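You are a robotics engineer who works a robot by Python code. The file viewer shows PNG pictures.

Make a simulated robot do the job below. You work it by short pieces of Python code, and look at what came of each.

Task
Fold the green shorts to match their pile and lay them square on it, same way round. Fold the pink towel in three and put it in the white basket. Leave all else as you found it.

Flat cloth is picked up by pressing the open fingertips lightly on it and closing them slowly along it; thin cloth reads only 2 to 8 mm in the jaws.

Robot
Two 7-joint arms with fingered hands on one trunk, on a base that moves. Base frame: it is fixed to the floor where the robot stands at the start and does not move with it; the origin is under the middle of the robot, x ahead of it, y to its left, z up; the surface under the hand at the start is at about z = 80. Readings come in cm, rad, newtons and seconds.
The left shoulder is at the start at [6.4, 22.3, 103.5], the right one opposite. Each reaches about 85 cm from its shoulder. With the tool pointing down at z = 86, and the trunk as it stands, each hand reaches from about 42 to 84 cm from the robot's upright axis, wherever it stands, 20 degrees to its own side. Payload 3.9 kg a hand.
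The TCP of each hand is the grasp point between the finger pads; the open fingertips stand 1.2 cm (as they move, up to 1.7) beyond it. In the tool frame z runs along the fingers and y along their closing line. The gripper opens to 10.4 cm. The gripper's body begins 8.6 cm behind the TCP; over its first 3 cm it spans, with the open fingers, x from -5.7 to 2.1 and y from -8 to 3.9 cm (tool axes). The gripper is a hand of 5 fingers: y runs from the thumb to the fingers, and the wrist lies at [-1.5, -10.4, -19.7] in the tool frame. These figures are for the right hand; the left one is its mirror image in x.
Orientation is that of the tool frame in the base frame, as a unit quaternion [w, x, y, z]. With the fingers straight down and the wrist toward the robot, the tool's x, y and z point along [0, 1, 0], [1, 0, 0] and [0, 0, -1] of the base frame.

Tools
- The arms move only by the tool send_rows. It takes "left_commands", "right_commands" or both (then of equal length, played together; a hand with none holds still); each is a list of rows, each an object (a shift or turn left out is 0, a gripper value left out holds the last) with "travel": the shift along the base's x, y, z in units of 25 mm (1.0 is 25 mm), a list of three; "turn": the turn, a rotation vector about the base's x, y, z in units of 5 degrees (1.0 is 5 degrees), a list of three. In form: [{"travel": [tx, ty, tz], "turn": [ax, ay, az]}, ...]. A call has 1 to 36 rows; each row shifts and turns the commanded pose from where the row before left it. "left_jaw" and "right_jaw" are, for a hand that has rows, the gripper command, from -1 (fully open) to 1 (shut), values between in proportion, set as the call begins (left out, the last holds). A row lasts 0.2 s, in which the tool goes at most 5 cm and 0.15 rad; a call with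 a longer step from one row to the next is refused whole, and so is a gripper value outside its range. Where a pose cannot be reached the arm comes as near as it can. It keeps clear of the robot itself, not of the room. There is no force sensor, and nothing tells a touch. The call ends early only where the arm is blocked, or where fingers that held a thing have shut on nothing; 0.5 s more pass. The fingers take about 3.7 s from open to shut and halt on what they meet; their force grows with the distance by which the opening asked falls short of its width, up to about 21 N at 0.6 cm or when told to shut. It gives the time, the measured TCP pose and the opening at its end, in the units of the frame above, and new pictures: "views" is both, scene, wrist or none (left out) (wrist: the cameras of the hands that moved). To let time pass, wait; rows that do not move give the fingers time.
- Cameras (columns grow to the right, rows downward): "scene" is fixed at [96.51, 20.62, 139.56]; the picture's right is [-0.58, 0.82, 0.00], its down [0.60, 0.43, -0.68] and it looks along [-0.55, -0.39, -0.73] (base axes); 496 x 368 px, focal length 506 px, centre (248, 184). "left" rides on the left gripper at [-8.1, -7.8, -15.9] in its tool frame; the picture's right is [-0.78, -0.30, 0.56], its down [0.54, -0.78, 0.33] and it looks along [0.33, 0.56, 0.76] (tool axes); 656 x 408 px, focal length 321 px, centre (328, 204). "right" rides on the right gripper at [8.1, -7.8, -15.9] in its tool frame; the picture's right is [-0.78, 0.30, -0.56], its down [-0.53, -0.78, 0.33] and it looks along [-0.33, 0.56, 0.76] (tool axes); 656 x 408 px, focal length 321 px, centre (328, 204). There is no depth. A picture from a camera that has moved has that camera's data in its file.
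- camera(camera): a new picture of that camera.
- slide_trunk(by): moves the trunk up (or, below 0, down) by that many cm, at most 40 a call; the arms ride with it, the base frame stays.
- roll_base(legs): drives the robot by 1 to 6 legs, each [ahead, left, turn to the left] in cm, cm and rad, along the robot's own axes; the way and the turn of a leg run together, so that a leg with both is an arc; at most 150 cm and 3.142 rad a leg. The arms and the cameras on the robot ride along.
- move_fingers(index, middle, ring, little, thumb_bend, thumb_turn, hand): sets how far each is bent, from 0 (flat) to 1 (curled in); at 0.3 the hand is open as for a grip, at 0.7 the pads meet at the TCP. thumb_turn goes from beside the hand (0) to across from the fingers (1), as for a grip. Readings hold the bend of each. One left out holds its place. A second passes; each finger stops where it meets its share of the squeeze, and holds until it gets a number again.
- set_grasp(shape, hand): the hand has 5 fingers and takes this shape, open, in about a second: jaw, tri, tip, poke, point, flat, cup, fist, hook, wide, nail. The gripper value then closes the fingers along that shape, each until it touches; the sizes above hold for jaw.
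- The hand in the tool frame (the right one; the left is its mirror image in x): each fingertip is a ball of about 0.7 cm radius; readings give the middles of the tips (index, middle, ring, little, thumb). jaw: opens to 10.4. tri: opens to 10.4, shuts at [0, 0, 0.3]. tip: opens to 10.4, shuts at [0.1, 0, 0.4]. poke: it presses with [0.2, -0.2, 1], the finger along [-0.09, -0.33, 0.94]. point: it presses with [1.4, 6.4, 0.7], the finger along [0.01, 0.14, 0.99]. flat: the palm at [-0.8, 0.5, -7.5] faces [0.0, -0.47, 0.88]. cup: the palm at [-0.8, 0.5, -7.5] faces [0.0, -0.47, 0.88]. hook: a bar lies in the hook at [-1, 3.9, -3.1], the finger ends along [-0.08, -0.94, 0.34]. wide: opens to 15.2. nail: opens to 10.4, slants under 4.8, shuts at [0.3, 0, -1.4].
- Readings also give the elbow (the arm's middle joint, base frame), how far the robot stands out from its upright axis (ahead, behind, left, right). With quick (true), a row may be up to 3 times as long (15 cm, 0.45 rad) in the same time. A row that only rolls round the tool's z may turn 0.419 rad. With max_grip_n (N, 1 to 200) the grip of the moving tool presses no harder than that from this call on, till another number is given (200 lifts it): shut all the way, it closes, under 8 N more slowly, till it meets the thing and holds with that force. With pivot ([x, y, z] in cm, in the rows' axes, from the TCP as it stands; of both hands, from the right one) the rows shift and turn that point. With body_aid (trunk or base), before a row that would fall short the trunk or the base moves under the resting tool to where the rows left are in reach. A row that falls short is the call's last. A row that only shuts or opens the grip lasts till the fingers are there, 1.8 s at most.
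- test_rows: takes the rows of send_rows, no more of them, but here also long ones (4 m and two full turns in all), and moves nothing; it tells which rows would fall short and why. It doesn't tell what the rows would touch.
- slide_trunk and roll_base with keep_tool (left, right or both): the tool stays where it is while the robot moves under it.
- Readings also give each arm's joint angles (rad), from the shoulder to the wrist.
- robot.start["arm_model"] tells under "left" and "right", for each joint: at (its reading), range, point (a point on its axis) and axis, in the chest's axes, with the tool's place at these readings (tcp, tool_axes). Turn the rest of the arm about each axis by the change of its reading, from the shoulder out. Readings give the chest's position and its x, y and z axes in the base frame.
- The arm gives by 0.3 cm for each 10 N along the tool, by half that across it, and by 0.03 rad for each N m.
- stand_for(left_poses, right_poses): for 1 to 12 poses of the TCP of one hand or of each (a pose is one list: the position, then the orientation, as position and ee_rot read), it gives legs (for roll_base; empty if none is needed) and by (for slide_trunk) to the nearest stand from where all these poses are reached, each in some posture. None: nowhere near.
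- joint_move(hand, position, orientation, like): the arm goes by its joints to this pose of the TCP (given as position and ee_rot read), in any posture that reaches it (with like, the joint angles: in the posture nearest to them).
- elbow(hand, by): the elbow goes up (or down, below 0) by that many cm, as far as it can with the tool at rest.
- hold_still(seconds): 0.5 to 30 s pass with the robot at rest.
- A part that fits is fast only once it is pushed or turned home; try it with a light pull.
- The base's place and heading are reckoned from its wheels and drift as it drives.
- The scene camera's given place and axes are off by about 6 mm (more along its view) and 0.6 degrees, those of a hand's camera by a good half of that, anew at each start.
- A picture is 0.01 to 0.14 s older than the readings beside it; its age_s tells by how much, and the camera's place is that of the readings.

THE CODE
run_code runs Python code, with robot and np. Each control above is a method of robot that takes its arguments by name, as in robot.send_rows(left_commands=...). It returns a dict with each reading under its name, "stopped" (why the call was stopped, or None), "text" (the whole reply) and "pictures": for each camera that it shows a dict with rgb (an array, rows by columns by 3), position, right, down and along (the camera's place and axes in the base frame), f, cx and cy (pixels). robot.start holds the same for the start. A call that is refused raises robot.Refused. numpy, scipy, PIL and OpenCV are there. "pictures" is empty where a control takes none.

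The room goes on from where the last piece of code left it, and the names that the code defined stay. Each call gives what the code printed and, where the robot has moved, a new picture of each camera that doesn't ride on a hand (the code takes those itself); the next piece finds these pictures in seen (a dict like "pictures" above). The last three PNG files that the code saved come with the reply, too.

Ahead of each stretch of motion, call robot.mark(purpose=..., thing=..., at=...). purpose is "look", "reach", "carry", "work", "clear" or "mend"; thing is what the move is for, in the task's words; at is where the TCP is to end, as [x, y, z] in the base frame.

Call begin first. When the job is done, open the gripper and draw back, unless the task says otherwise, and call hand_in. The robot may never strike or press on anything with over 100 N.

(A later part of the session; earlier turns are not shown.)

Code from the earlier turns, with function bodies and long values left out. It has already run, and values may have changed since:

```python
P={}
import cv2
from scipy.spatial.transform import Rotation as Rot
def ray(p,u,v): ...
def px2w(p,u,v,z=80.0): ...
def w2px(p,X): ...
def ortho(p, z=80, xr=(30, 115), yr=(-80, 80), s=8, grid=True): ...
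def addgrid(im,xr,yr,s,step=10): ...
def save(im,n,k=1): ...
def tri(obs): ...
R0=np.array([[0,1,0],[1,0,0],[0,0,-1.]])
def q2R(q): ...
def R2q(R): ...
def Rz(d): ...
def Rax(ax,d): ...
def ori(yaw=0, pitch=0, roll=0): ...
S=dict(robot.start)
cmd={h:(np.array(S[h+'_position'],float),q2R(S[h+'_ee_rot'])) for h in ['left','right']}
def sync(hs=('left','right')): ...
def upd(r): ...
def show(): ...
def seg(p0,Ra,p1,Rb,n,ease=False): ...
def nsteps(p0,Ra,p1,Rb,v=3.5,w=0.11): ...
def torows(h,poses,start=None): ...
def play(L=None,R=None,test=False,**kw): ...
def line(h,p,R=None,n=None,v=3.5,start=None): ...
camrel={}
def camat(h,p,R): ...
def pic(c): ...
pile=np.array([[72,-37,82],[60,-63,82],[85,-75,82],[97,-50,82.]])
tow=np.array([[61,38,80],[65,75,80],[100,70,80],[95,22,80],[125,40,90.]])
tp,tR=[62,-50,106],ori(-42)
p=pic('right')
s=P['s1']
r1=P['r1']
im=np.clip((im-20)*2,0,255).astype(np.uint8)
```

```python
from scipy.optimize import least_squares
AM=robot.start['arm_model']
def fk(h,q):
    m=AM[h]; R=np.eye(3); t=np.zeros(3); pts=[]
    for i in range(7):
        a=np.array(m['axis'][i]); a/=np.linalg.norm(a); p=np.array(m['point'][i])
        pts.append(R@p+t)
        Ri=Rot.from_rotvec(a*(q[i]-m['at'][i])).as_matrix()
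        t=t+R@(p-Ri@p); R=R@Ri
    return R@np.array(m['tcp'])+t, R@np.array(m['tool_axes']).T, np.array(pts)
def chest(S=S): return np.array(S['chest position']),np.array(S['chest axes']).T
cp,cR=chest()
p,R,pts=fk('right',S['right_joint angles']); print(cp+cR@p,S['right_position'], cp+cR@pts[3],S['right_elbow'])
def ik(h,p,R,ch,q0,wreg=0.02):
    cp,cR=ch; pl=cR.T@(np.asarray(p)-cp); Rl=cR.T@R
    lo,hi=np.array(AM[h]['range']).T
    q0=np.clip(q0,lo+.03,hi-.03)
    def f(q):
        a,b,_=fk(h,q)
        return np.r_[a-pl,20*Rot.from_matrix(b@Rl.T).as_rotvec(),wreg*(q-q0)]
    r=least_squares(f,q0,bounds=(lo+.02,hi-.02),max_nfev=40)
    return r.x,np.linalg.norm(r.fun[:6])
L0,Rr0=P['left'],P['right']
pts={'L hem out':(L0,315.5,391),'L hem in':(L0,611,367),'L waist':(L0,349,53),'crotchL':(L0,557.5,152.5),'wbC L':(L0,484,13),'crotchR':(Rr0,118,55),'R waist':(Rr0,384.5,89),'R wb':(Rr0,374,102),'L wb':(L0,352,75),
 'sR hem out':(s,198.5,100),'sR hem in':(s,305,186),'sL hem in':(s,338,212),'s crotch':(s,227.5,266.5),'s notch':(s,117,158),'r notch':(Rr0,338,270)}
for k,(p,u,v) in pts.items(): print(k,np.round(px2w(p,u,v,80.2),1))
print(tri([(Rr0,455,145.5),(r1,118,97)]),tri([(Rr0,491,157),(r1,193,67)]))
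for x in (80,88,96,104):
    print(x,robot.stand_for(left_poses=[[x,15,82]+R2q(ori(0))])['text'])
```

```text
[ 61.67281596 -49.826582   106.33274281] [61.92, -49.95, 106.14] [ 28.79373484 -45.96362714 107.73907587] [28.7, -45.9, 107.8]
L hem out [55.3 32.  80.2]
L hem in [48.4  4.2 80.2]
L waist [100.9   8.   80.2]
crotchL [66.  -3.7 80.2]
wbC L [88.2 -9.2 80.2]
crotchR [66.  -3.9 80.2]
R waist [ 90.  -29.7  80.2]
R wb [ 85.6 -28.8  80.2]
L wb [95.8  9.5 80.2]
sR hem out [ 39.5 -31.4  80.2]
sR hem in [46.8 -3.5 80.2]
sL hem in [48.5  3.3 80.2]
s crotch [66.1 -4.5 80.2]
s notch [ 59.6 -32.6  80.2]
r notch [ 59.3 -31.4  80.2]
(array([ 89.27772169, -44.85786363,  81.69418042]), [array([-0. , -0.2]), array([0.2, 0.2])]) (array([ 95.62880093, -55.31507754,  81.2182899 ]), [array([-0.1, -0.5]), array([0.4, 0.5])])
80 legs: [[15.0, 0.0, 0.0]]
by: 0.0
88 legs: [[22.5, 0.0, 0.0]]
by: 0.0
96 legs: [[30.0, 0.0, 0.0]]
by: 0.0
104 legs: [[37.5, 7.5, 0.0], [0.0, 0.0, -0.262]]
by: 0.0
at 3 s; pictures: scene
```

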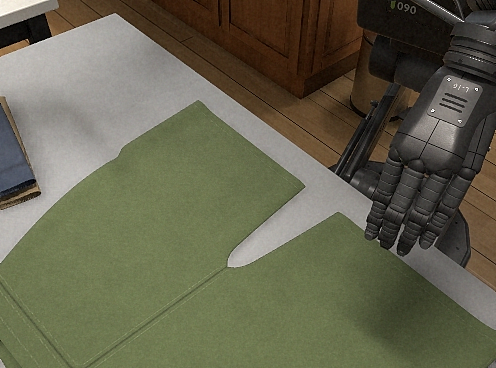

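```python
for p,R in [([78,15,81.5],ori(0)),([84,15,81.5],ori(0)),([90,15,81.5],ori(0)),([72,5,81.5],ori(-90)),([80,5,81.5],ori(-90))]:
    print('---',p, ik('left',p,R,chest(),np.array(S['left_joint angles'])))
    play(L=line('left',p,R,n=6),test=True)
```

```text
--- [78, 15, 81.5] (array([ 1.63804687,  0.17482021, -1.26415269,  0.5862226 ,  1.00106996,
       -1.03188829,  0.45165144]), np.float64(0.00012159311427232577))
every row is in reach
left fingertips at the last pose, as now bent (base frame): [[83.7, 14.4, 81.3], [83.8, 16.1, 81.2], [83.9, 17.8, 81.6], [83.6, 19.3, 83.5], [72.0, 15.0, 81.4]]
--- [84, 15, 81.5] (array([ 1.69122674, -0.02684017, -1.32693893,  0.1267871 ,  1.18216558,
       -0.79291393,  0.21466494]), np.float64(3.160288241930759))
left hand would fall short: row 5, 6 (row 5: joint 4 at its end (1 is at the shoulder); short by 1.4 cm and 0.0 rad; the last pose is in reach with the trunk moved by -10.0 cm; with body_aid the robot looks for a place from which the rows are in reach)
left fingertips at the last pose, as now bent (base frame): [[89.7, 14.4, 81.3], [89.8, 16.1, 81.2], [89.9, 17.8, 81.6], [89.6, 19.3, 83.5], [78.0, 15.0, 81.4]]
--- [90, 15, 81.5] (array([ 1.67073268, -0.02007509, -1.37548168,  0.12687984,  1.18888215,
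       -0.63688334,  0.25284758]), np.float64(7.743470853369077))
left hand would fall short: row 4, 5, 6 (row 4: the arm is stretched; short by 1.2 cm and 0.0 rad; no clear posture reaches the last pose from here; it does with the base 10.0 cm ahead and 0.0 to the left and the trunk moved by -15.0; with body_aid the robot looks for a place from which the rows are in reach)
left fingertips at the last pose, as now bent (base frame): [[95.7, 14.4, 81.3], [95.8, 16.1, 81.2], [95.9, 17.8, 81.6], [95.6, 19.3, 83.5], [84.0, 15.0, 81.4]]
--- [72, 5, 81.5] (array([ 1.71008665, -0.04265189, -1.34980233,  0.12675547,  1.98018606,
       -1.34709817, -1.46604521]), np.float64(2.910817340149168))
left hand would fall short: row 5, 6 (row 5: the arm is stretched; short by 0.5 cm and 0.035 rad; the last pose is in reach with the trunk moved by -10.0 cm; with body_aid the robot looks for a place from which the rows are in reach)
left fingertips at the last pose, as now bent (base frame): [[71.3, -0.7, 81.3], [73.0, -0.8, 81.2], [74.7, -0.9, 81.6], [76.2, -0.6, 83.5], [71.9, 11.0, 81.4]]
--- [80, 5, 81.5] (array([ 1.7124683 , -0.03649336, -1.51287021,  0.12672727,  2.14260064,
       -1.14323259, -1.50875451]), np.float64(8.288643795600136))
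left hand would fall short: row 4, 5, 6 (row 4: the arm is stretched; short by 0.8 cm and 0.035 rad; no clear posture reaches the last pose from here; it does with the base 20.0 cm ahead and 0.0 to the left; with body_aid the robot looks for a place from which the rows are in reach)
left fingertips at the last pose, as now bent (base frame): [[79.3, -0.7, 81.3], [81.0, -0.8, 81.2], [82.7, -0.9, 81.6], [84.2, -0.6, 83.5], [79.9, 11.0, 81.4]]
at 3 s; pictures: scene
```

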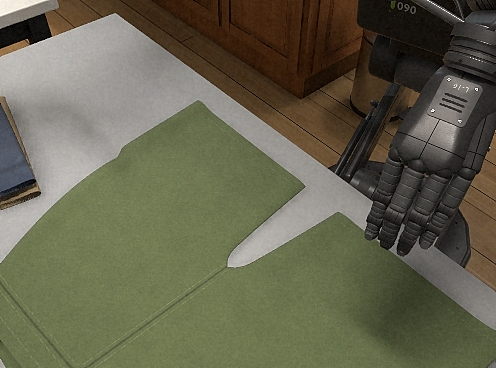

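```python
O=np.array([47.4,0.65]); TH=-13.6
eu=np.array([np.cos(np.radians(TH)),np.sin(np.radians(TH))]); ev=np.array([-eu[1],eu[0]])
def T(u,v,z): return np.r_[O+u*eu+v*ev,z]
def toT(p): d=np.asarray(p)[:2]-O; return np.array([d@eu,d@ev])
def oT(yaw=0,pitch=0,roll=0): return ori(yaw+TH,pitch,roll)
cp0,cR0=np.array([2.46,-0.08,104.19]),np.array(robot.start['chest axes']).T
def chestat(u,v,hd):
    b=T(u,v,0); Rb=Rz(hd+TH); return b+Rb@cp0,Rb@cR0
def armpts(h,q,ch):
    p,R,pts=fk(h,q); cp,cR=ch
    return np.array([cp+cR@x for x in (pts[1],pts[3],pts[5],pts[6],p)])
def segd(A,B):
    t=np.linspace(0,1,8)[:,None]
    a=np.vstack([A[i]+(A[i+1]-A[i])*t for i in range(len(A)-1)]); b=np.vstack([B[i]+(B[i+1]-B[i])*t for i in range(len(B)-1)])
    return np.linalg.norm(a[:,None]-b[None],axis=-1).min()
qL0=np.array(robot.start['left_joint angles']); qR0=np.array(robot.start['right_joint angles'])
def ev2(st,Lp,Rp,qs=None):
    ch=chestat(*st); ql,qr=qs or (qL0,qR0)
    ql,el=ik('left',*Lp,ch,ql); qr,er=ik('right',*Rp,ch,qr)
    A,B=armpts('left',ql,ch),armpts('right',qr,ch)
    print(st,'errs %.1f %.1f'%(el,er),'d %.0f'%segd(A,B),'qL',np.round(ql,2),'qR',np.round(qr,2),'elb z %.0f %.0f'%(A[1,2],B[1,2]))
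    return ql,qr
# rectified view in table frame
def orthoT(p,z=80.2,ur=(-10,60),vr=(-45,45),s=12,step=10):
    H=int((ur[1]-ur[0])*s);W=int((vr[1]-vr[0])*s)
    us=ur[1]-(np.arange(H)+.5)/s; vs=vr[1]-(np.arange(W)+.5)/s
    XY=O+us[:,None,None]*eu+vs[None,:,None]*ev
    X=np.concatenate([XY,np.full((H,W,1),z)],-1)
    uv=w2px(p,X); a=(X-p['position'])@p['along']; uv[a<1]=-100
    im=cv2.remap(p['rgb'],uv[...,0].astype(np.float32),uv[...,1].astype(np.float32),cv2.INTER_CUBIC)
    return addgrid(im,ur,vr,s,step) if step else im
a=orthoT(L0,step=0); b=orthoT(Rr0,step=0); c=orthoT(s,step=0)
m=np.concatenate([a[:,:540],b[:,540:]],1); m[m.sum(-1)==0]=c[m.sum(-1)==0]
save(addgrid(m,(-10,60),(-45,45),12,5),'a.png')
# roll>0 -> fingers point to hand's left
for st in [(-33,-8,25),(-33,-8,35),(-33,-2,25),(-31,-8,30),(-33,-14,35)]:
    ev2(st,(T(6,30,81.5),oT(-90,0,0)),(T(40,19,81.5),oT(80,0,-12)))
for st in [(-33,-35,25),(-33,-35,35),(-33,-40,30),(-31,-38,30),(-33,-30,35)]:
    ev2(st,(T(6,-30,83),oT(-90,-25,0)),(T(40,-19,83),oT(90,30,-12)))
```

```text
(-33, -8, 25) errs 0.0 6.1 d 32 qL [ 1.53  0.72 -1.26  1.37  2.   -1.56 -1.36] qR [ 1.96  0.19 -2.23  1.02 -1.57  0.38 -2.98] elb z 98 109
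(-33, -8, 35) errs 0.0 4.7 d 33 qL [ 1.57  0.42 -1.28  1.14  1.97 -1.62 -1.44] qR [ 2.03  0.44 -2.28  1.17 -1.57  0.41 -2.98] elb z 98 110
(-33, -2, 25) errs 0.0 5.6 d 33 qL [ 1.48  0.67 -1.22  1.51  1.94 -1.5  -1.19] qR [ 2.04  0.32 -2.31  1.19 -1.57  0.34 -2.98] elb z 97 111
(-31, -8, 30) errs 0.0 4.6 d 33 qL [ 1.54  0.64 -1.28  1.36  2.   -1.57 -1.37] qR [ 2.01  0.33 -2.23  1.15 -1.57  0.43 -2.98] elb z 98 110
(-33, -14, 35) errs 0.0 5.4 d 33 qL [ 1.6   0.41 -1.28  0.91  1.96 -1.72 -1.63] qR [ 1.95  0.31 -2.2   0.99 -1.57  0.44 -2.98] elb z 99 108
(-33, -35, 25) errs 0.0 0.0 d 24 qL [ 1.67 -0.06 -1.42  1.57  1.56 -1.53 -0.39] qR [ 1.87  0.55 -2.19  0.94 -2.84 -0.63 -1.9 ] elb z 101 105
(-33, -35, 35) errs 0.0 0.0 d 25 qL [ 1.67 -0.26 -1.43  1.4   1.56 -1.54 -0.52] qR [ 1.96  0.87 -2.25  1.18 -2.84 -0.54 -1.96] elb z 101 107
(-33, -40, 30) errs 0.0 0.0 d 26 qL [ 1.66 -0.03 -1.41  1.56  1.57 -1.55 -0.52] qR [ 1.87  0.59 -2.18  0.97 -2.84 -0.55 -1.89] elb z 101 105
(-31, -38, 30) errs 0.0 0.0 d 27 qL [ 1.72 -0.04 -1.48  1.62  1.62 -1.48 -0.43] qR [ 1.91  0.69 -2.19  1.15 -2.84 -0.48 -1.93] elb z 102 106
(-33, -30, 35) errs 0.2 0.0 d 22 qL [ 1.82 -0.38 -1.57  1.32  1.73 -1.37 -0.49] qR [ 2.01  0.97 -2.32  1.23 -2.84 -0.59 -2.  ] elb z 105 107
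at 3 s; pictures: a.png
```

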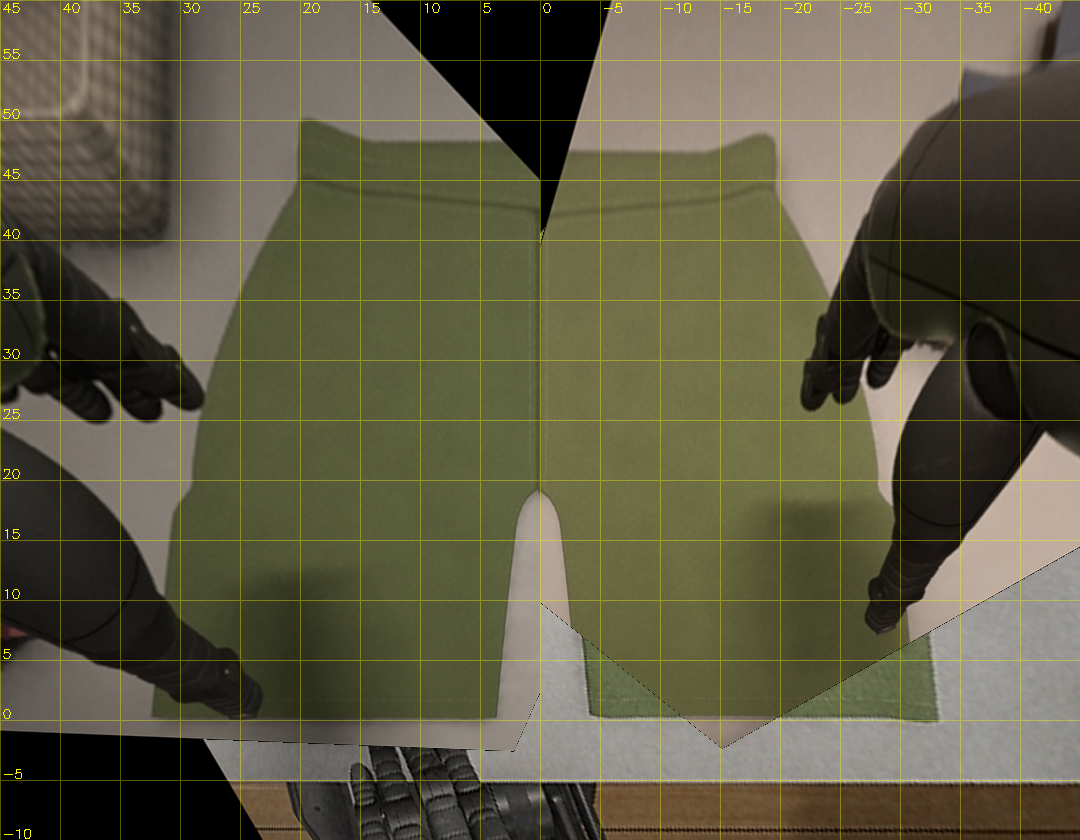

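```python
qn=np.array([1.7,0.6,-1.15,1.4,1.5,-1.6,0.3])
for st in [(-33,-8,25),(-33,-8,35),(-33,-2,25),(-33,-14,35),(-33,-8,13.7)]:
    ev2(st,(T(6,29,81.5),oT(-90,0,0)),(T(40,19,81.5),oT(75,0,-12)),(qn,qn))
for st in [(-33,-35,25),(-33,-35,35),(-33,-40,30),(-33,-30,35),(-33,-35,13.7)]:
    ev2(st,(T(6,-29,83),oT(-90,-25,0)),(T(40,-19,83),oT(90,30,-12)),(qn,qn))
# stage 2 grasp and stage 3 lay-down
for st in [(-33,-35,25),(-33,-35,30)]:
    ev2(st,(T(20.5,-4,81.5),oT(0,0,0)),(T(20.5,-25,81.5),oT(0,0,0)),(qn,qn))
print(toT([61.5,-61]),toT([86.2,-72.5]),toT([71.5,-37]),toT([89.2,-44.8]),toT([25.5,-67.8]))
print(oT(75,0,-12)[:,2],oT(75,0,-12)[:,0])
for st in [(-33,-80,25),(-33,-80,30),(-33,-85,40),(-33,-75,30),(-33,-90,30)]:
    ev2(st,(T(32,-57,85),oT(78,40,0)),(T(52,-61,85),oT(78,40,0)),(qn,qn))
```

```text
(-33, -8, 25) errs 0.0 0.3 d 35 qL [ 1.43  0.69 -1.11  1.4   1.91 -1.62 -1.3 ] qR [ 1.7  -0.1  -1.21  0.13  1.5  -0.93 -0.83] elb z 96 102
(-33, -8, 35) errs 0.0 0.0 d 35 qL [ 1.54  0.41 -1.24  1.17  1.94 -1.63 -1.41] qR [ 1.59  0.4  -1.22  0.8   1.31 -0.99 -0.42] elb z 98 99
(-33, -2, 25) errs 0.0 0.0 d 35 qL [ 1.4   0.63 -1.09  1.53  1.86 -1.55 -1.14] qR [ 1.6   0.25 -1.21  0.72  1.36 -1.   -0.56] elb z 95 99
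(-33, -14, 35) errs 0.0 0.0 d 35 qL [ 1.59  0.41 -1.26  0.96  1.95 -1.71 -1.59] qR [ 1.68  0.07 -1.21  0.24  1.41 -0.93 -0.67] elb z 99 102
(-33, -8, 13.7) errs 0.0 3.6 d 34 qL [ 1.28  1.   -0.97  1.6   1.94 -1.57 -1.25] qR [ 1.67 -0.3  -1.01  0.13  1.27 -0.82 -0.84] elb z 96 102
(-33, -35, 25) errs 0.0 0.0 d 24 qL [ 1.76 -0.02 -1.51  1.59  1.65 -1.44 -0.4 ] qR [ 1.25  0.48 -0.67  0.94  1.74 -0.95 -1.2 ] elb z 103 90
(-33, -35, 35) errs 0.0 0.0 d 25 qL [ 1.74 -0.23 -1.5   1.42  1.65 -1.47 -0.54] qR [ 1.09  0.77 -0.6   1.18  1.8  -0.88 -1.1 ] elb z 103 90
(-33, -40, 30) errs 0.0 0.0 d 26 qL [ 1.77  0.01 -1.53  1.57  1.69 -1.43 -0.54] qR [ 1.26  0.53 -0.74  0.97  1.76 -0.86 -1.14] elb z 104 91
(-33, -30, 35) errs 0.0 0.0 d 22 qL [ 1.74 -0.37 -1.5   1.33  1.63 -1.46 -0.49] qR [ 1.01  0.87 -0.53  1.23  1.87 -0.92 -1.15] elb z 103 90
(-33, -35, 13.7) errs 0.0 0.0 d 20 qL [ 1.6   0.2  -1.35  1.77  1.51 -1.59 -0.26] qR [ 1.46  0.1  -0.74  0.46  1.82 -1.01 -1.46] elb z 99 95
(-33, -35, 25) errs 0.0 0.0 d 21 qL [ 1.49  0.47 -1.25  1.54  0.97 -1.21  0.6 ] qR [ 1.55  0.6  -1.39  1.96  0.78 -1.78  1.66] elb z 96 98
(-33, -35, 30) errs 0.0 0.0 d 21 qL [ 1.52  0.34 -1.27  1.44  0.98 -1.19  0.56] qR [ 1.5   0.72 -1.34  2.04  0.77 -1.83  1.68] elb z 96 97
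[ 28.20116138 -56.60589189] [ 54.9127324 -61.9754332] [ 32.27736067 -30.92740675] [ 51.31517886 -34.34668715] [ -5.19046827 -71.68034277]
[ 0.18254292 -0.09952563 -0.9781476 ] [-0.85879694  0.46823129 -0.20791169]
(-33, -80, 25) errs 4.2 4.8 d 13 qL [ 1.56 -0.38 -1.57  0.68  0.12 -1.81  1.8 ] qR [ 1.56  0.21 -0.7   0.13  2.11 -0.89 -1.59] elb z 98 98
(-33, -80, 30) errs 6.2 3.5 d 15 qL [ 1.55 -0.38 -1.57  0.8   0.1  -1.76  1.8 ] qR [ 1.55  0.33 -0.78  0.13  2.2  -0.94 -1.59] elb z 97 98
(-33, -85, 40) errs 8.6 2.1 d 19 qL [ 1.54 -0.38 -1.57  0.88  0.06 -1.59  1.77] qR [ 1.53  0.46 -0.68  0.13  2.14 -0.96 -1.58] elb z 97 98
(-33, -75, 30) errs 8.2 2.8 d 16 qL [ 1.54 -0.38 -1.57  0.91  0.1  -1.8   1.83] qR [ 1.54  0.4  -0.72  0.13  2.17 -1.04 -1.6 ] elb z 97 98
(-33, -90, 30) errs 3.2 5.8 d 14 qL [ 1.57 -0.38 -1.57  0.54  0.1  -1.61  1.75] qR [ 1.56  0.18 -0.86  0.13  2.27 -0.73 -1.58] elb z 98 98
at 3 s; pictures: none, as the robot has not moved
```

```python
for x in (81,82,83,85,86,87,88,89):
    r=robot.test_rows(left_commands=torows('left',line('left',[x,22,81.5],ori(0),n=1)))
    print(x,r['text'].split('\n')[0][:330])
print(r.keys())
```

```text
81 left hand would fall short: row 1 (row 1: the arm is stretched; short by 1.3 cm and 0.0 rad; the last pose is in reach with the trunk moved by -15.0 cm; with body_aid the robot looks for a place from which the rows are in reach)
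82 left hand would fall short: row 1 (row 1: the arm is stretched; short by 2.5 cm and 0.0 rad; the last pose is in reach with the trunk moved by -5.0 cm; with body_aid the robot looks for a place from which the rows are in reach)
83 left hand would fall short: row 1 (row 1: the arm is stretched; short by 3.8 cm and 0.0 rad; the last pose is in reach with the trunk moved by -10.0 cm; with body_aid the robot looks for a place from which the rows are in reach)
85 left hand would fall short: row 1 (row 1: the arm is stretched; short by 6.2 cm and 0.0 rad; the last pose is in reach with the trunk moved by -15.0 cm; with body_aid the robot looks for a place from which the rows are in reach)
86 left hand would fall short: row 1 (row 1: the arm is stretched; short by 7.3 cm and 0.0 rad; the last pose is in reach with the trunk moved by -15.0 cm; with body_aid the robot looks for a place from which the rows are in reach)
87 left hand would fall short: row 1 (row 1: the arm is stretched; short by 8.4 cm and 0.0 rad; no clear posture reaches the last pose from here; it does with the base 10.0 cm ahead and 0.0 to the left and the trunk moved by -15.0; with body_aid the robot looks for a place from which the rows are in reach)
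88 left hand would fall short: row 1 (row 1: the arm is stretched; short by 9.7 cm and 0.0 rad; no clear posture reaches the last pose from here; it does with the base 10.0 cm ahead and 0.0 to the left and the trunk moved by -15.0; with body_aid the robot looks for a place from which the rows are in reach)
89 left hand would fall short: row 1 (row 1: the arm is stretched; short by 10.8 cm and 0.0 rad; no clear posture reaches the last pose from here; it does with the base 10.0 cm ahead and 0.0 to the left and the trunk moved by -15.0; with body_aid the robot looks for a place from which the rows are in reach)
dict_keys(['stopped', 'text', 'left hand would fall short', 'left fingertips at the last pose, as now bent (base frame)', 'pictures'])
at 3 s; pictures: scene
```

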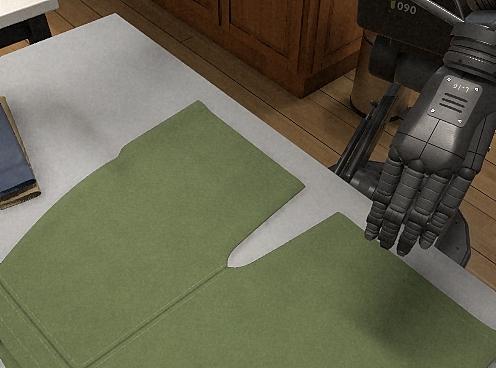

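```python
import itertools,time
def body(h,q,ch):
    p,R,pts=fk(h,q); cp,cR=ch
    sg=1 if h=='right' else -1
    W=lambda x: cp+cR@x
    t=np.linspace(0,1,7)[:,None]
    sh,el,wr=W(pts[1]),W(pts[3]),W(pts[5])
    loc=lambda v: W(p+R@(np.array(v)*[sg,1,1]))
    palm=loc([-1.5,-1,-9]); 
    A=np.vstack([sh+(el-sh)*t,el+(wr-el)*t,wr+(palm-wr)*t[::2],[loc([8.1,-7.8,-15.9])],[loc([-1.5,3,-4])]])
    r=np.r_[[5.5]*7,[4.8]*7,[4.8]*4,3,3.5]
    return A,r
def clear(ql,qr,ch):
    A,ra=body('left',ql,ch);B,rb=body('right',qr,ch)
    return (np.linalg.norm(A[:,None]-B[None],axis=-1)-ra[:,None]-rb[None]).min()
def ev3(st,Lp,Rp,qs=None,pr=True):
    ch=chestat(*st); ql,qr=qs or (qn,qn)
    ql,el=ik('left',*Lp,ch,ql); qr,er=ik('right',*Rp,ch,qr)
    c=clear(ql,qr,ch)
    if pr: print(st,'errs %.1f %.1f'%(el,er),'clr %.1f'%c,'qL',np.round(ql,2),'qR',np.round(qr,2))
    return el,er,c,ql,qr
for name,Lo,Ro in [('a',oT(40,10,0),oT(60,25,-20)),('b',oT(35,20,-8),oT(50,30,-20)),('c',oT(30,20,0),oT(45,30,-15))]:
    print(name)
    for v0 in (-55,-65,-75):
        for hd in (0,12,25):
            ev3((-32,v0,hd),(T(32,-57,84.5),Lo),(T(50,-60.5,84.5),Ro))
```

```text
a
(-32, -55, 0) errs 0.0 0.0 clr -3.2 qL [ 1.72 -0.09 -1.56  1.06  0.73 -1.77  1.77] qR [ 1.57  0.03 -0.85  0.28  1.69 -0.7  -1.33]
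(-32, -55, 12) errs 0.9 0.0 clr -0.5 qL [ 1.73 -0.38 -1.57  0.81  0.72 -1.61  1.66] qR [ 1.43  0.55 -1.03  0.91  1.56 -0.6  -0.84]
(-32, -55, 25) errs 6.5 0.0 clr 6.3 qL [ 1.7  -0.38 -1.57  1.05  0.69 -1.42  1.69] qR [ 1.26  0.95 -0.93  1.22  1.49 -0.56 -0.63]
(-32, -65, 0) errs 0.0 1.1 clr -3.3 qL [ 1.65  0.21 -1.46  1.37  0.64 -1.82  1.71] qR [ 1.62 -0.18 -0.91  0.13  1.69 -0.55 -1.29]
(-32, -65, 12) errs 0.0 0.0 clr -1.2 qL [ 1.68 -0.11 -1.49  1.09  0.64 -1.68  1.62] qR [ 1.48  0.34 -1.08  0.79  1.39 -0.54 -0.66]
(-32, -65, 25) errs 1.4 0.0 clr 1.5 qL [ 1.72 -0.38 -1.57  0.87  0.71 -1.47  1.55] qR [ 1.41  0.78 -1.14  1.16  1.24 -0.51 -0.31]
(-32, -75, 0) errs 0.0 3.6 clr -2.3 qL [ 1.61  0.47 -1.39  1.55  0.61 -1.77  1.62] qR [ 1.61 -0.33 -1.1   0.13  1.7  -0.37 -1.09]
(-32, -75, 12) errs 0.0 0.0 clr -1.4 qL [ 1.66  0.16 -1.47  1.29  0.63 -1.64  1.56] qR [ 1.58  0.02 -1.16  0.4   1.5  -0.46 -0.76]
(-32, -75, 25) errs 0.0 0.0 clr 0.0 qL [ 1.69 -0.2  -1.49  0.96  0.65 -1.48  1.44] qR [ 1.49  0.53 -1.22  0.98  1.07 -0.5  -0.14]
b
(-32, -55, 0) errs 0.0 0.0 clr -1.9 qL [ 1.58  0.01 -1.46  1.34  0.36 -1.79  1.79] qR [ 1.48  0.2  -1.1   0.69  1.44 -0.43 -0.71]
(-32, -55, 12) errs 0.0 0.0 clr -1.0 qL [ 1.63 -0.28 -1.54  1.07  0.42 -1.61  1.75] qR [ 1.42  0.62 -1.17  1.08  1.15 -0.4  -0.23]
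(-32, -55, 25) errs 3.9 0.0 clr 2.7 qL [ 1.62 -0.38 -1.57  1.11  0.42 -1.39  1.74] qR [ 1.27  1.01 -1.06  1.36  0.97 -0.41  0.04]
(-32, -65, 0) errs 0.0 0.0 clr -1.7 qL [ 1.54  0.31 -1.41  1.6   0.35 -1.77  1.74] qR [ 1.54 -0.08 -1.14  0.42  1.41 -0.35 -0.68]
(-32, -65, 12) errs 0.0 0.0 clr -1.0 qL [ 1.55  0.01 -1.43  1.36  0.33 -1.64  1.67] qR [ 1.46  0.39 -1.19  0.97  0.86 -0.43  0.03]
(-32, -65, 25) errs 0.0 0.0 clr -1.0 qL [ 1.63 -0.3  -1.55  1.08  0.44 -1.44  1.65] qR [ 1.39  0.8  -1.2   1.29  0.67 -0.48  0.36]
(-32, -75, 0) errs 0.0 2.4 clr -2.2 qL [ 1.55  0.59 -1.43  1.75  0.4  -1.64  1.71] qR [ 1.59 -0.35 -1.25  0.13  1.52 -0.22 -0.7 ]
(-32, -75, 12) errs 0.0 0.0 clr -1.0 qL [ 1.48  0.27 -1.33  1.53  0.3  -1.57  1.55] qR [ 1.54  0.1  -1.27  0.66  0.8  -0.38  0.12]
(-32, -75, 25) errs 0.0 0.0 clr -1.0 qL [ 1.44 -0.07 -1.26  1.26  0.2  -1.44  1.4 ] qR [ 1.44  0.54 -1.2   1.1   0.53 -0.54  0.44]
c
(-32, -55, 0) errs 0.0 0.0 clr -3.4 qL [ 1.63 -0.02 -1.53  1.27  0.45 -1.78  1.7 ] qR [ 1.49  0.19 -1.1   0.67  1.41 -0.44 -0.6 ]
(-32, -55, 12) errs 0.0 0.0 clr -2.0 qL [ 1.67 -0.33 -1.59  0.98  0.5  -1.6   1.63] qR [ 1.42  0.61 -1.14  1.08  1.12 -0.44 -0.14]
(-32, -55, 25) errs 4.8 0.0 clr 2.5 qL [ 1.63 -0.38 -1.57  1.1   0.44 -1.4   1.61] qR [ 1.27  1.   -1.04  1.35  0.97 -0.44  0.11]
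(-32, -65, 0) errs 0.0 0.0 clr -3.2 qL [ 1.68  0.28 -1.6   1.55  0.52 -1.73  1.73] qR [ 1.56 -0.09 -1.15  0.39  1.4  -0.37 -0.58]
(-32, -65, 12) errs 0.0 0.0 clr -2.0 qL [ 1.6  -0.02 -1.48  1.3   0.4  -1.64  1.57] qR [ 1.46  0.38 -1.18  0.95  0.86 -0.46  0.11]
(-32, -65, 25) errs 0.0 0.0 clr -2.0 qL [ 1.67 -0.35 -1.6   1.    0.51 -1.44  1.53] qR [ 1.39  0.79 -1.18  1.28  0.68 -0.51  0.41]
(-32, -75, 0) errs 0.0 2.5 clr -3.7 qL [ 1.6   0.55 -1.49  1.71  0.45 -1.67  1.61] qR [ 1.6  -0.36 -1.23  0.13  1.42 -0.24 -0.52]
(-32, -75, 12) errs 0.0 0.0 clr -2.0 qL [ 1.54  0.24 -1.39  1.48  0.35 -1.59  1.46] qR [ 1.54  0.09 -1.25  0.64  0.81 -0.41  0.18]
(-32, -75, 25) errs 0.0 0.0 clr -2.0 qL [ 1.57 -0.08 -1.44  1.2   0.37 -1.43  1.39] qR [ 1.44  0.53 -1.2   1.09  0.55 -0.56  0.51]
at 3 s; pictures: none, as the robot has not moved
```

```python
for st in [(-32,-15,20),(-32,-15,28),(-32,-20,28),(-32,-20,35),(-32,-10,20),(-32,-25,35),(-30,-18,25)]:
    print('start',end=' '); ev3(st,(T(6,27,81.5),oT(-85,0,0)),(T(40,17,81.5),oT(68,0,-15)))
    print('mid  ',end=' '); ev3(st,(T(6,0,100),oT(-85,-8,0)),(T(40,0,93),oT(75,15,-15)))
    print('end  ',end=' '); ev3(st,(T(6,-25,83),oT(-85,-15,0)),(T(40,-15,83),oT(85,35,-15)))
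```

```text
start (-32, -15, 20) errs 0.0 2.6 clr 14.9 qL [ 1.36  0.91 -1.02  1.44  1.93 -1.62 -1.32] qR [ 1.67 -0.29 -1.14  0.13  1.19 -0.77 -0.55]
mid   (-32, -15, 20) errs 0.0 0.0 clr 11.8 qL [ 1.73  0.35 -0.95  1.71  1.85 -1.71 -0.38] qR [ 1.61  0.46 -1.08  1.13  1.37 -0.96 -0.44]
end   (-32, -15, 20) errs 0.0 0.0 clr 8.3 qL [ 1.78 -0.25 -1.55  1.46  1.63 -1.21 -0.13] qR [ 1.05  0.73 -0.58  1.2   1.94 -0.91 -1.29]
start (-32, -15, 28) errs 0.0 0.3 clr 15.7 qL [ 1.44  0.67 -1.08  1.28  1.89 -1.66 -1.36] qR [ 1.7  -0.15 -1.29  0.13  1.36 -0.85 -0.55]
mid   (-32, -15, 28) errs 0.0 0.0 clr 11.8 qL [ 1.8   0.21 -1.06  1.58  1.89 -1.65 -0.49] qR [ 1.57  0.7  -1.06  1.32  1.34 -0.97 -0.34]
end   (-32, -15, 28) errs 0.5 0.0 clr 7.6 qL [ 1.8  -0.38 -1.57  1.37  1.7  -1.17 -0.24] qR [ 0.88  0.98 -0.53  1.34  2.1  -0.8  -1.3 ]
start (-32, -20, 28) errs 0.0 2.7 clr 15.1 qL [ 1.52  0.68 -1.18  1.09  1.95 -1.7  -1.53] qR [ 1.68 -0.2  -1.26  0.13  1.27 -0.76 -0.47]
mid   (-32, -20, 28) errs 0.0 0.0 clr 11.8 qL [ 1.73  0.27 -0.95  1.57  1.86 -1.77 -0.57] qR [ 1.61  0.57 -1.1   1.21  1.3  -0.95 -0.31]
end   (-32, -20, 28) errs 0.0 0.0 clr 10.7 qL [ 1.75 -0.26 -1.52  1.47  1.65 -1.25 -0.26] qR [ 0.93  0.86 -0.52  1.34  1.92 -0.79 -1.18]
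start (-32, -20, 35) errs 0.0 0.6 clr 15.6 qL [ 1.59  0.45 -1.24  0.89  1.94 -1.72 -1.61] qR [ 1.7  -0.08 -1.26  0.13  1.28 -0.84 -0.48]
mid   (-32, -20, 35) errs 0.0 0.0 clr 11.8 qL [ 1.83  0.15 -1.09  1.44  1.93 -1.68 -0.69] qR [ 1.57  0.78 -1.07  1.36  1.29 -0.96 -0.24]
end   (-32, -20, 35) errs 0.3 0.0 clr 9.0 qL [ 1.81 -0.38 -1.57  1.38  1.75 -1.19 -0.36] qR [ 0.77  1.1  -0.49  1.44  2.13 -0.66 -1.25]
start (-32, -10, 20) errs 0.0 0.4 clr 15.6 qL [ 1.29  0.86 -0.95  1.57  1.87 -1.58 -1.17] qR [ 1.69 -0.23 -1.15  0.13  1.26 -0.86 -0.63]
mid   (-32, -10, 20) errs 0.0 0.0 clr 11.8 qL [ 1.76  0.24 -1.    1.7   1.82 -1.65 -0.29] qR [ 1.58  0.59 -1.04  1.24  1.41 -0.99 -0.48]
end   (-32, -10, 20) errs 0.5 0.0 clr 5.2 qL [ 1.8  -0.38 -1.57  1.33  1.66 -1.17 -0.12] qR [ 0.97  0.76 -0.41  1.18  1.92 -1.04 -1.33]
start (-32, -25, 35) errs 0.0 3.2 clr 15.1 qL [ 1.63  0.35 -1.19  0.54  1.84 -1.84 -1.83] qR [ 1.69 -0.13 -1.44  0.13  1.4  -0.73 -0.4 ]
mid   (-32, -25, 35) errs 0.0 0.0 clr 11.8 qL [ 1.81  0.23 -1.07  1.39  1.93 -1.75 -0.79] qR [ 1.62  0.64 -1.11  1.23  1.25 -0.94 -0.22]
end   (-32, -25, 35) errs 0.0 0.0 clr 11.7 qL [ 1.73 -0.26 -1.51  1.46  1.68 -1.28 -0.4 ] qR [ 0.91  1.02 -0.64  1.43  2.02 -0.6  -1.14]
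start (-30, -18, 25) errs 0.0 1.5 clr 15.4 qL [ 1.4   0.82 -1.04  1.33  1.92 -1.68 -1.41] qR [ 1.69 -0.26 -1.22  0.13  1.23 -0.81 -0.48]
mid   (-30, -18, 25) errs 0.0 0.0 clr 11.8 qL [ 1.72  0.33 -0.94  1.71  1.88 -1.74 -0.44] qR [ 1.6   0.57 -1.1   1.29  1.29 -0.96 -0.27]
end   (-30, -18, 25) errs 0.0 0.0 clr 9.5 qL [ 1.75 -0.24 -1.52  1.55  1.61 -1.24 -0.13] qR [ 0.9   0.85 -0.51  1.4   1.89 -0.8  -1.16]
at 3 s; pictures: none, as the robot has not moved
```

```python
st1=(-32,-7,27)
def base_now(): return np.array(S['robot x, y, heading'],float)
def stand_w(st): b=T(st[0],st[1],0); return np.array([b[0],b[1],np.radians(st[2]+TH)])
def ride(p,R,b0,b1):
    # pose carried from base b0 to base b1
    M=Rz(np.degrees(b1[2]-b0[2])); return np.r_[b1[:2],0]+M@(np.asarray(p,float)-np.r_[b0[:2],0]),M@R
def leg_to(b1,b0=None):
    b0=base_now() if b0 is None else b0
    d=Rz(-np.degrees(b0[2]))[:2,:2]@(b1[:2]-b0[:2]); th=b1[2]-b0[2]
    if abs(th)>1e-4:
        V=np.array([[np.sin(th),-(1-np.cos(th))],[1-np.cos(th),np.sin(th)]])/th; d=np.linalg.solve(V,d)
    return [float(d[0]),float(d[1]),float(th)]
ev3(st1,(T(6,27,81.5),oT(-88,0,0)),(T(40,18.5,81.5),oT(70,0,-14)))
pre=(T(38,14,95),oT(70,0,-14))
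e=ev3(st1,(T(6,27,81.5),oT(-88,0,0)),pre); qgoal=e[4]
pn,Rn=ride(*pre,stand_w(st1),base_now()); print(pn,leg_to(stand_w(st1)))
q0=np.array(S['right_joint angles'])
for t in np.linspace(0,1,9): print(np.round(armpts('right',q0+(qgoal-q0)*t,chest())[[1,2,4]],0).tolist())
```

```text
(-32, -7, 27) errs 0.0 0.0 clr 15.5 qL [ 1.42  0.65 -1.12  1.49  1.89 -1.56 -1.19] qR [ 1.62  0.21 -1.29  0.73  1.25 -0.95 -0.33]
(-32, -7, 27) errs 0.0 0.0 clr 22.4 qL [ 1.42  0.65 -1.12  1.49  1.89 -1.56 -1.19] qR [ 1.78  0.37 -1.18  1.01  1.26 -1.24 -0.23]
[ 72.15728943 -12.96628719  95.        ] [14.501837677884245, -0.3577502649611073, 0.23287411976724015]
[[29.0, -46.0, 108.0], [53.0, -44.0, 126.0], [62.0, -50.0, 106.0]]
[[30.0, -45.0, 108.0], [55.0, -41.0, 125.0], [69.0, -35.0, 109.0]]
[[32.0, -43.0, 107.0], [57.0, -38.0, 124.0], [72.0, -23.0, 117.0]]
[[33.0, -41.0, 107.0], [58.0, -35.0, 122.0], [72.0, -18.0, 127.0]]
[[34.0, -40.0, 107.0], [60.0, -31.0, 121.0], [75.0, -20.0, 133.0]]
[[35.0, -38.0, 106.0], [61.0, -28.0, 119.0], [80.0, -25.0, 130.0]]
[[36.0, -36.0, 106.0], [61.0, -25.0, 118.0], [84.0, -26.0, 119.0]]
[[37.0, -34.0, 105.0], [62.0, -21.0, 116.0], [82.0, -21.0, 105.0]]
[[38.0, -32.0, 105.0], [62.0, -18.0, 114.0], [72.0, -13.0, 95.0]]
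at 3 s; pictures: none, as the robot has not moved
```

```python
robot.mark(purpose='reach',thing='green shorts',at=[float(x) for x in pn])
try:
    r=robot.joint_move(hand='right',position=[float(x) for x in pn],orientation=R2q(Rn),like=[float(x) for x in qgoal]); upd(r); cmd['right']=(pn,Rn); show()
except robot.Refused as ex: print('refused',ex)
```

```text
t 10.1 stopped None base [0.24, 0.03, 0.001] chest [2.81, 0.02, 104.13] trunk [-16.1, 23.0]
left [58.7, 14.29, 99.9] cmd [58.73 14.25 99.92] rot err 0.000 w 10.36 q [1.836, 0.599, -1.148, 1.676, 1.115, -1.688, 0.953] elb [34.3, 39.2, 106.4]
right [72.16, -13.01, 94.99] cmd [ 72.16 -12.97  95.  ] rot err 0.003 w 10.38 q [1.782, 0.382, -1.187, 1.033, 1.258, -1.236, -0.213] elb [37.5, -32.8, 104.8]
at 10 s; pictures: scene
```

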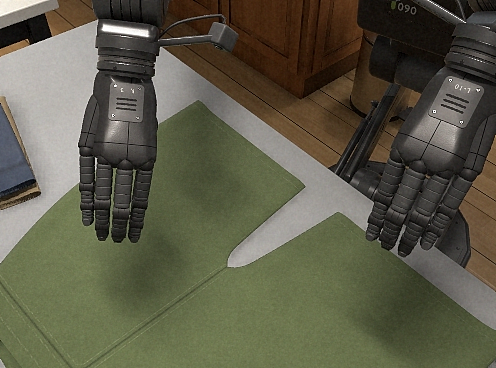

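```python
def roll(legs,**kw):
    t0=S['time']; r=robot.roll_base(legs=legs,**kw); upd(r); sync(); print('roll took',S['time']-t0, r['stopped']); return r
robot.mark(purpose='reach',thing='green shorts',at=[float(x) for x in pre[0]])
r=roll([leg_to(stand_w(st1))]); show(); print(stand_w(st1)); print(r['text'][-600:])
for c in ['left','right']: P[c+'2']=pic(c)
save(P['left2']['rgb'],'a.png',1.6); save(P['right2']['rgb'],'b.png',1.6)
```

```text
roll took 2.0999999999999996 None
t 12.2 stopped None base [14.41, 1.02, 0.233] chest [17.12, 1.95, 104.14] trunk [-16.1, 23.1]
left [68.23, 28.64, 99.95] cmd [68.23 28.64 99.95] rot err 0.000 w 10.36 q [1.838, 0.599, -1.148, 1.677, 1.115, -1.688, 0.955] elb [38.9, 47.4, 106.4]
right [87.59, 5.2, 95.05] cmd [87.59  5.2  95.05] rot err 0.000 w 10.38 q [1.784, 0.377, -1.187, 1.026, 1.26, -1.241, -0.216] elb [58.4, -21.9, 104.9]
[14.65125319  1.37082062  0.23387412]
rot: [0.116, 0.288, 0.95, -0.036]
right_grip_width: 10.38
right_shape: jaw
right_bend: [0.3, 0.3, 0.3, 0.3, 0.3, 0.97]
right_fingertips: [[0.52, 5.77, 0.3], [-1.08, 5.85, 0.37], [-2.83, 5.96, 0.01], [-4.28, 5.68, -1.89], [0.04, -5.9, 0.22]]
right_joint angles: [1.784, 0.377, -1.187, 1.026, 1.26, -1.241, -0.216]
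right_elbow: [58.4, -21.9, 104.9]
trunk travel left (down, up): [-16.1, 23.1]
robot x, y, heading: [14.41, 1.02, 0.233]
stands out: [80.0, 43.0, 47.0, 40.0]
chest position: [17.12, 1.95, 104.14]
chest axes: [[0.9554, 0.2249, -0.1912], [-0.2291, 0.9734, -0.0002], [0.1861, 0.044, 0.9815]]
at 12 s; pictures: scene, a.png, b.png
```

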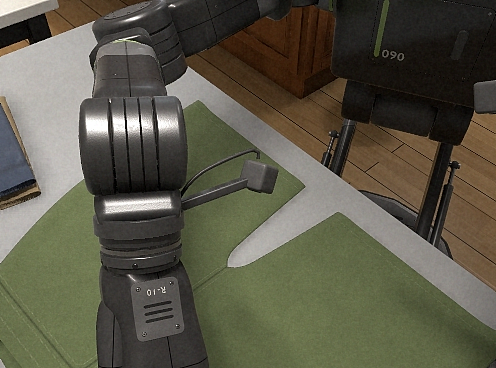

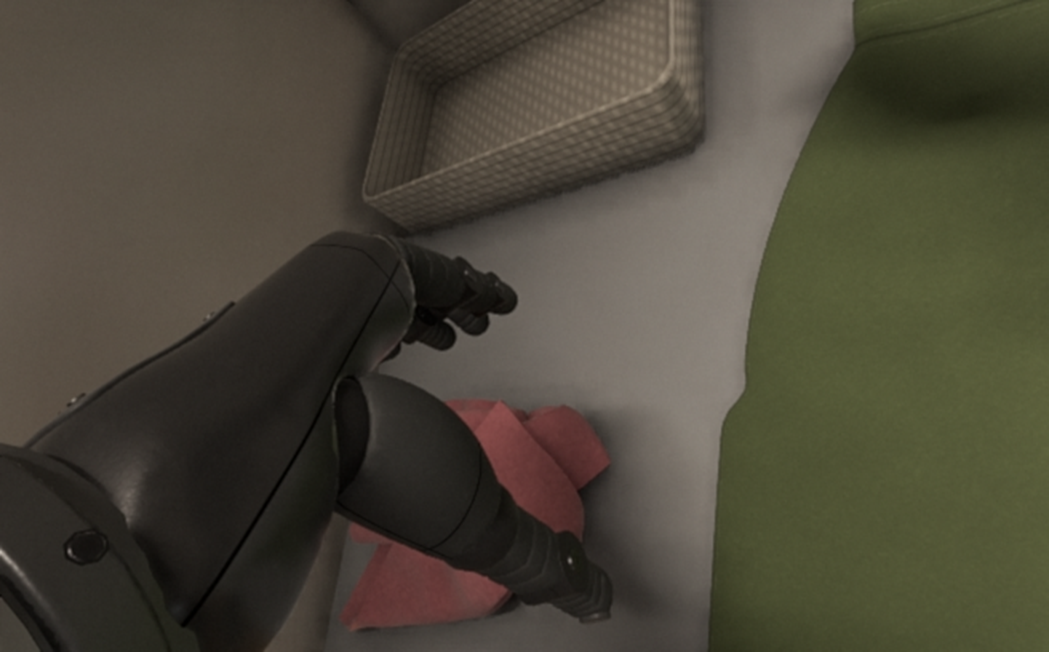

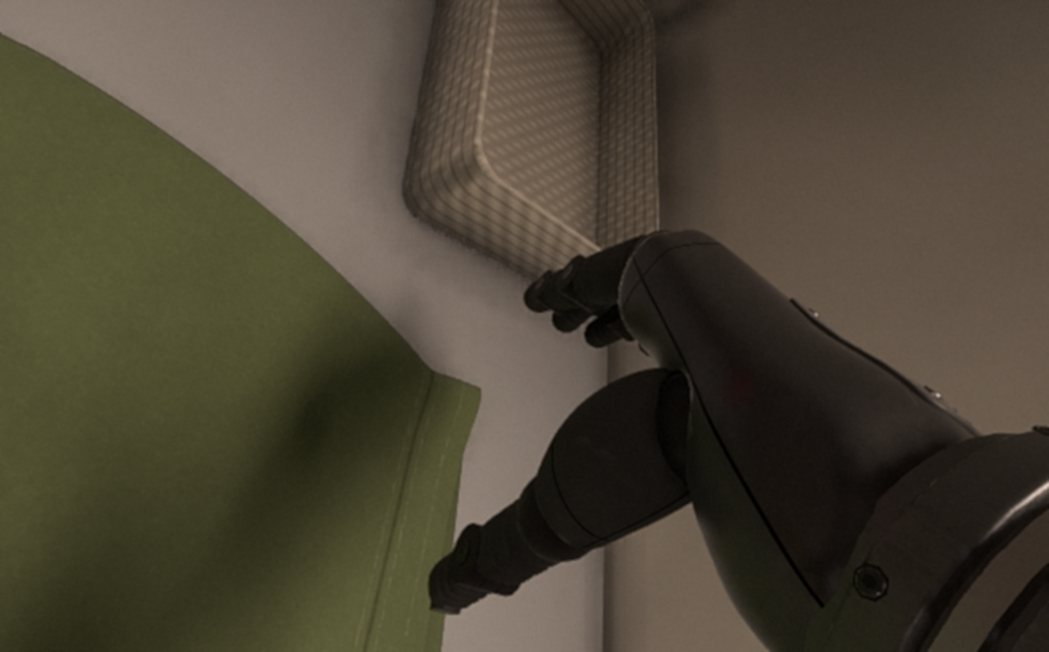

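```python
save(orthoT(P['left2'],z=80.2,ur=(-10,75),vr=(0,90),s=11,step=5),'a.png')
save(orthoT(P['right2'],z=80.2,ur=(15,75),vr=(0,60),s=15,step=5),'b.png')
l2,r2=P['left2'],P['right2']
for obs in [[(l2,856/1.6,45/1.6),(r2,433/1.6,371/1.6),(L0,352,75)],[(l2,744/1.6,391/1.6),(L0,322.5,234)],[(r2,481/1.6,388/1.6),(L0,349,53)]]:
    X,e=tri(obs); print(toT(X),X[2],e)
```

```text
[43.90015182 19.35960386] 81.12328381815128 [array([0.7, 1. ]), array([ 1.5, -2.5]), array([ 1.3, -0.7])]
[19.1395073  28.49009847] 80.92389841166936 [array([-0.3,  0.6]), array([ 0.1, -0.4])]
[46.3346344  18.41375721] 83.10548834828953 [array([ 0.2, -1.6]), array([ 1. , -0.5])]
at 12 s; pictures: a.png, b.png
```

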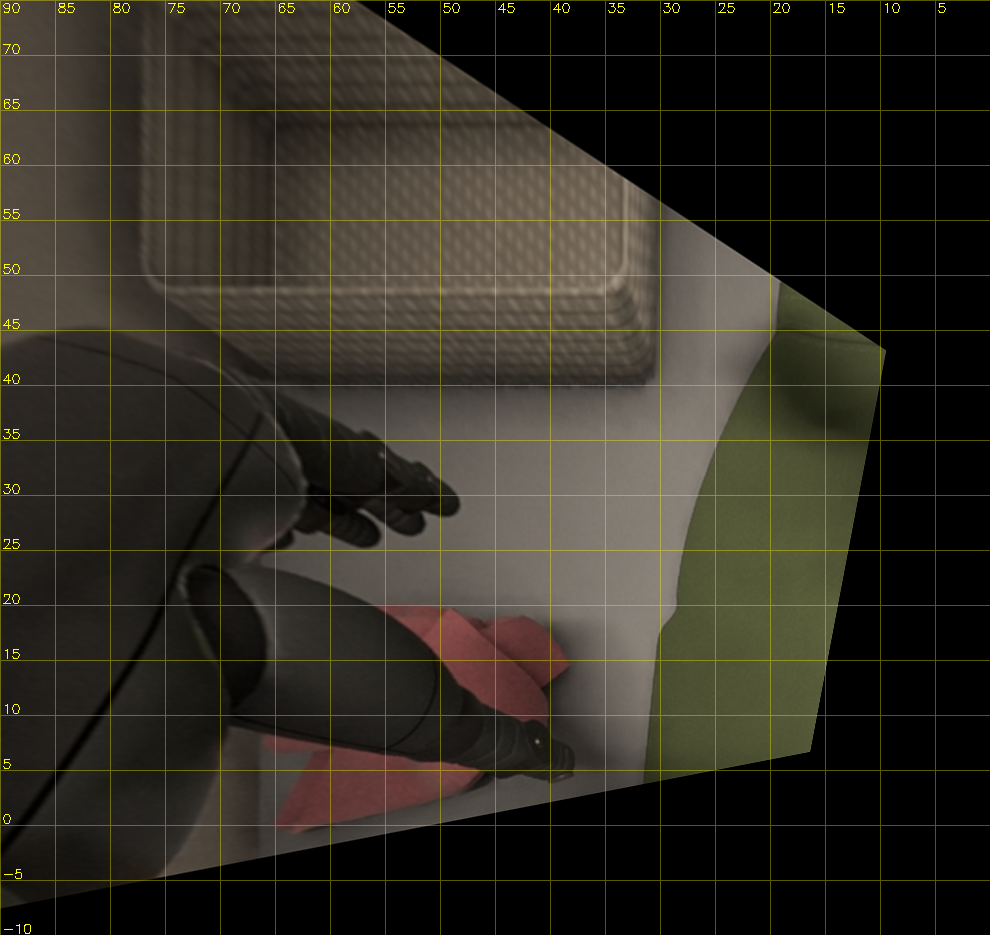

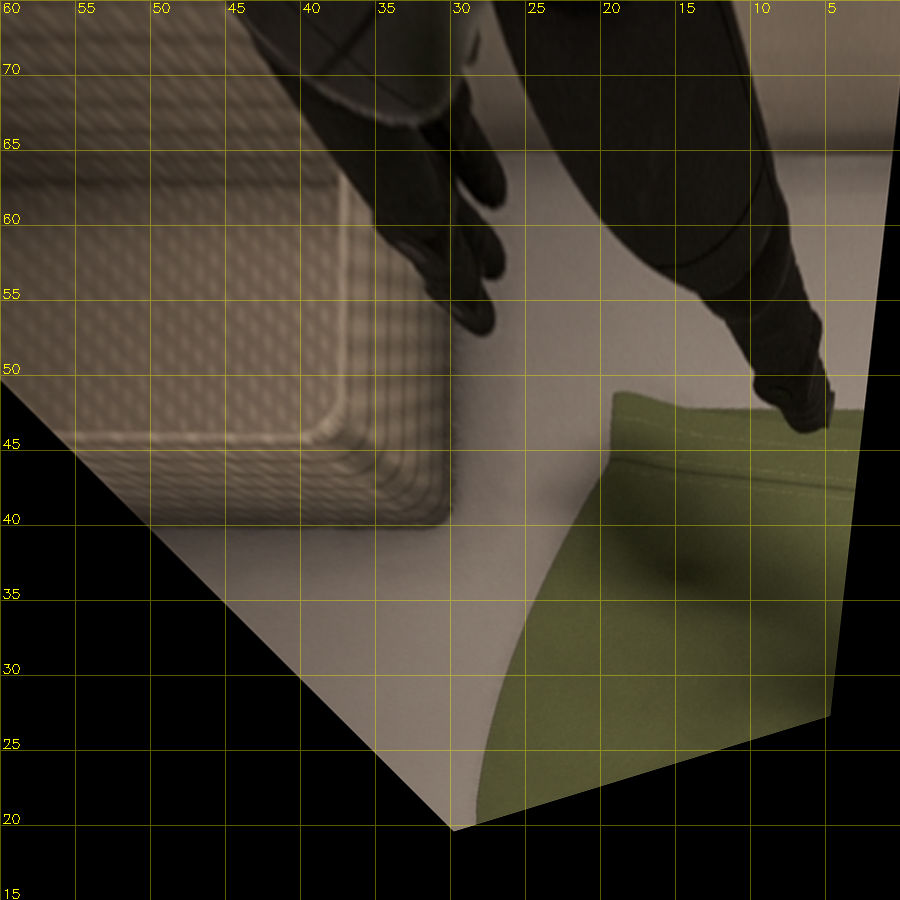

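```python
def jaw(w): return float(np.clip(1-2*w/10.4,-1,1))
oL1,oR1=oT(-87,0,0),oT(70,0,-12)
gL=T(6,27.1,84); gR=T(39.1,17.5,84)
n=18
Lp=seg(*cmd['left'],gL,oL1,n); 
Lp=[(np.r_[p[:2],cmd['left'][0][2]+(84-cmd['left'][0][2])*((i+1)/n)**1.5],R) for i,(p,R) in enumerate(Lp)]
Rp=line('right',gR,oR1,n=n)
play(Lp,Rp,test=True)
robot.mark(purpose='reach',thing='green shorts',at=[float(x) for x in gL])
r=play(Lp,Rp,left_jaw=jaw(5),right_jaw=jaw(5)); show()
def tips(h):
    p=np.array(S[h+'_position']);R=q2R(S[h+'_ee_rot']); X=p+np.array(S[h+'_fingertips'])@R.T
    return np.round([np.r_[toT(x),x[2]] for x in X],2)
for h in ['left','right']: print(h,S[h+'_fingertips'],S[h+'_bend']); print(tips(h))
def wrists(tag,k=1.6):
    for c,n in [('left','a'),('right','b')]:
        P[c+tag]=pic(c); save(P[c+tag]['rgb'],n+'.png',k)
wrists('3')
```

```text
every row is in reach
left fingertips at the last pose, as now bent (base frame): [[57.9, 20.0, 83.8], [59.5, 19.5, 83.7], [61.2, 19.1, 84.1], [62.7, 19.2, 86.0], [60.6, 31.3, 83.9]]
right fingertips at the last pose, as now bent (base frame): [[92.3, 13.7, 83.5], [93.7, 12.8, 83.8], [95.1, 11.9, 84.5], [95.8, 11.2, 86.7], [86.3, 3.6, 83.8]]
t 17.0 stopped None base [14.41, 1.02, 0.233] chest [17.13, 1.99, 104.18] trunk [-16.1, 23.1]
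left [59.53, 25.55, 84.07] cmd [59.6  25.58 84.  ] rot err 0.007 w 4.99 q [1.414, 0.648, -1.019, 1.525, 1.873, -1.621, -1.117] elb [36.5, 48.3, 95.3]
right [89.5, 8.54, 83.94] cmd [89.52  8.47 84.  ] rot err 0.008 w 4.98 q [1.616, 0.269, -1.197, 0.866, 1.194, -1.051, -0.271] elb [58.3, -18.4, 99.6]
left [[-0.64, 3.19, 0.42], [1.07, 3.2, 0.36], [2.6, 3.38, -0.02], [4.27, 3.41, -1.24], [-0.03, -3.33, 0.37]] [0.51, 0.5, 0.51, 0.51, 0.51, 1.0]
[[ 5.47 23.83 83.67]
 [ 7.18 23.92 83.73]
 [ 8.72 23.82 84.11]
 [10.39 23.89 85.33]
 [ 5.72 30.38 83.68]]
right [[0.6, 3.16, 0.45], [-1.05, 3.28, 0.43], [-2.71, 3.27, -0.04], [-4.34, 3.53, -1.17], [-0.04, -3.28, 0.3]] [0.51, 0.51, 0.51, 0.51, 0.5, 1.0]
[[39.69 20.71 83.38]
 [41.24 20.27 83.76]
 [42.66 19.73 84.57]
 [44.02 19.51 86.03]
 [38.04 14.45 83.65]]
at 17 s; pictures: scene, a.png, b.png
```

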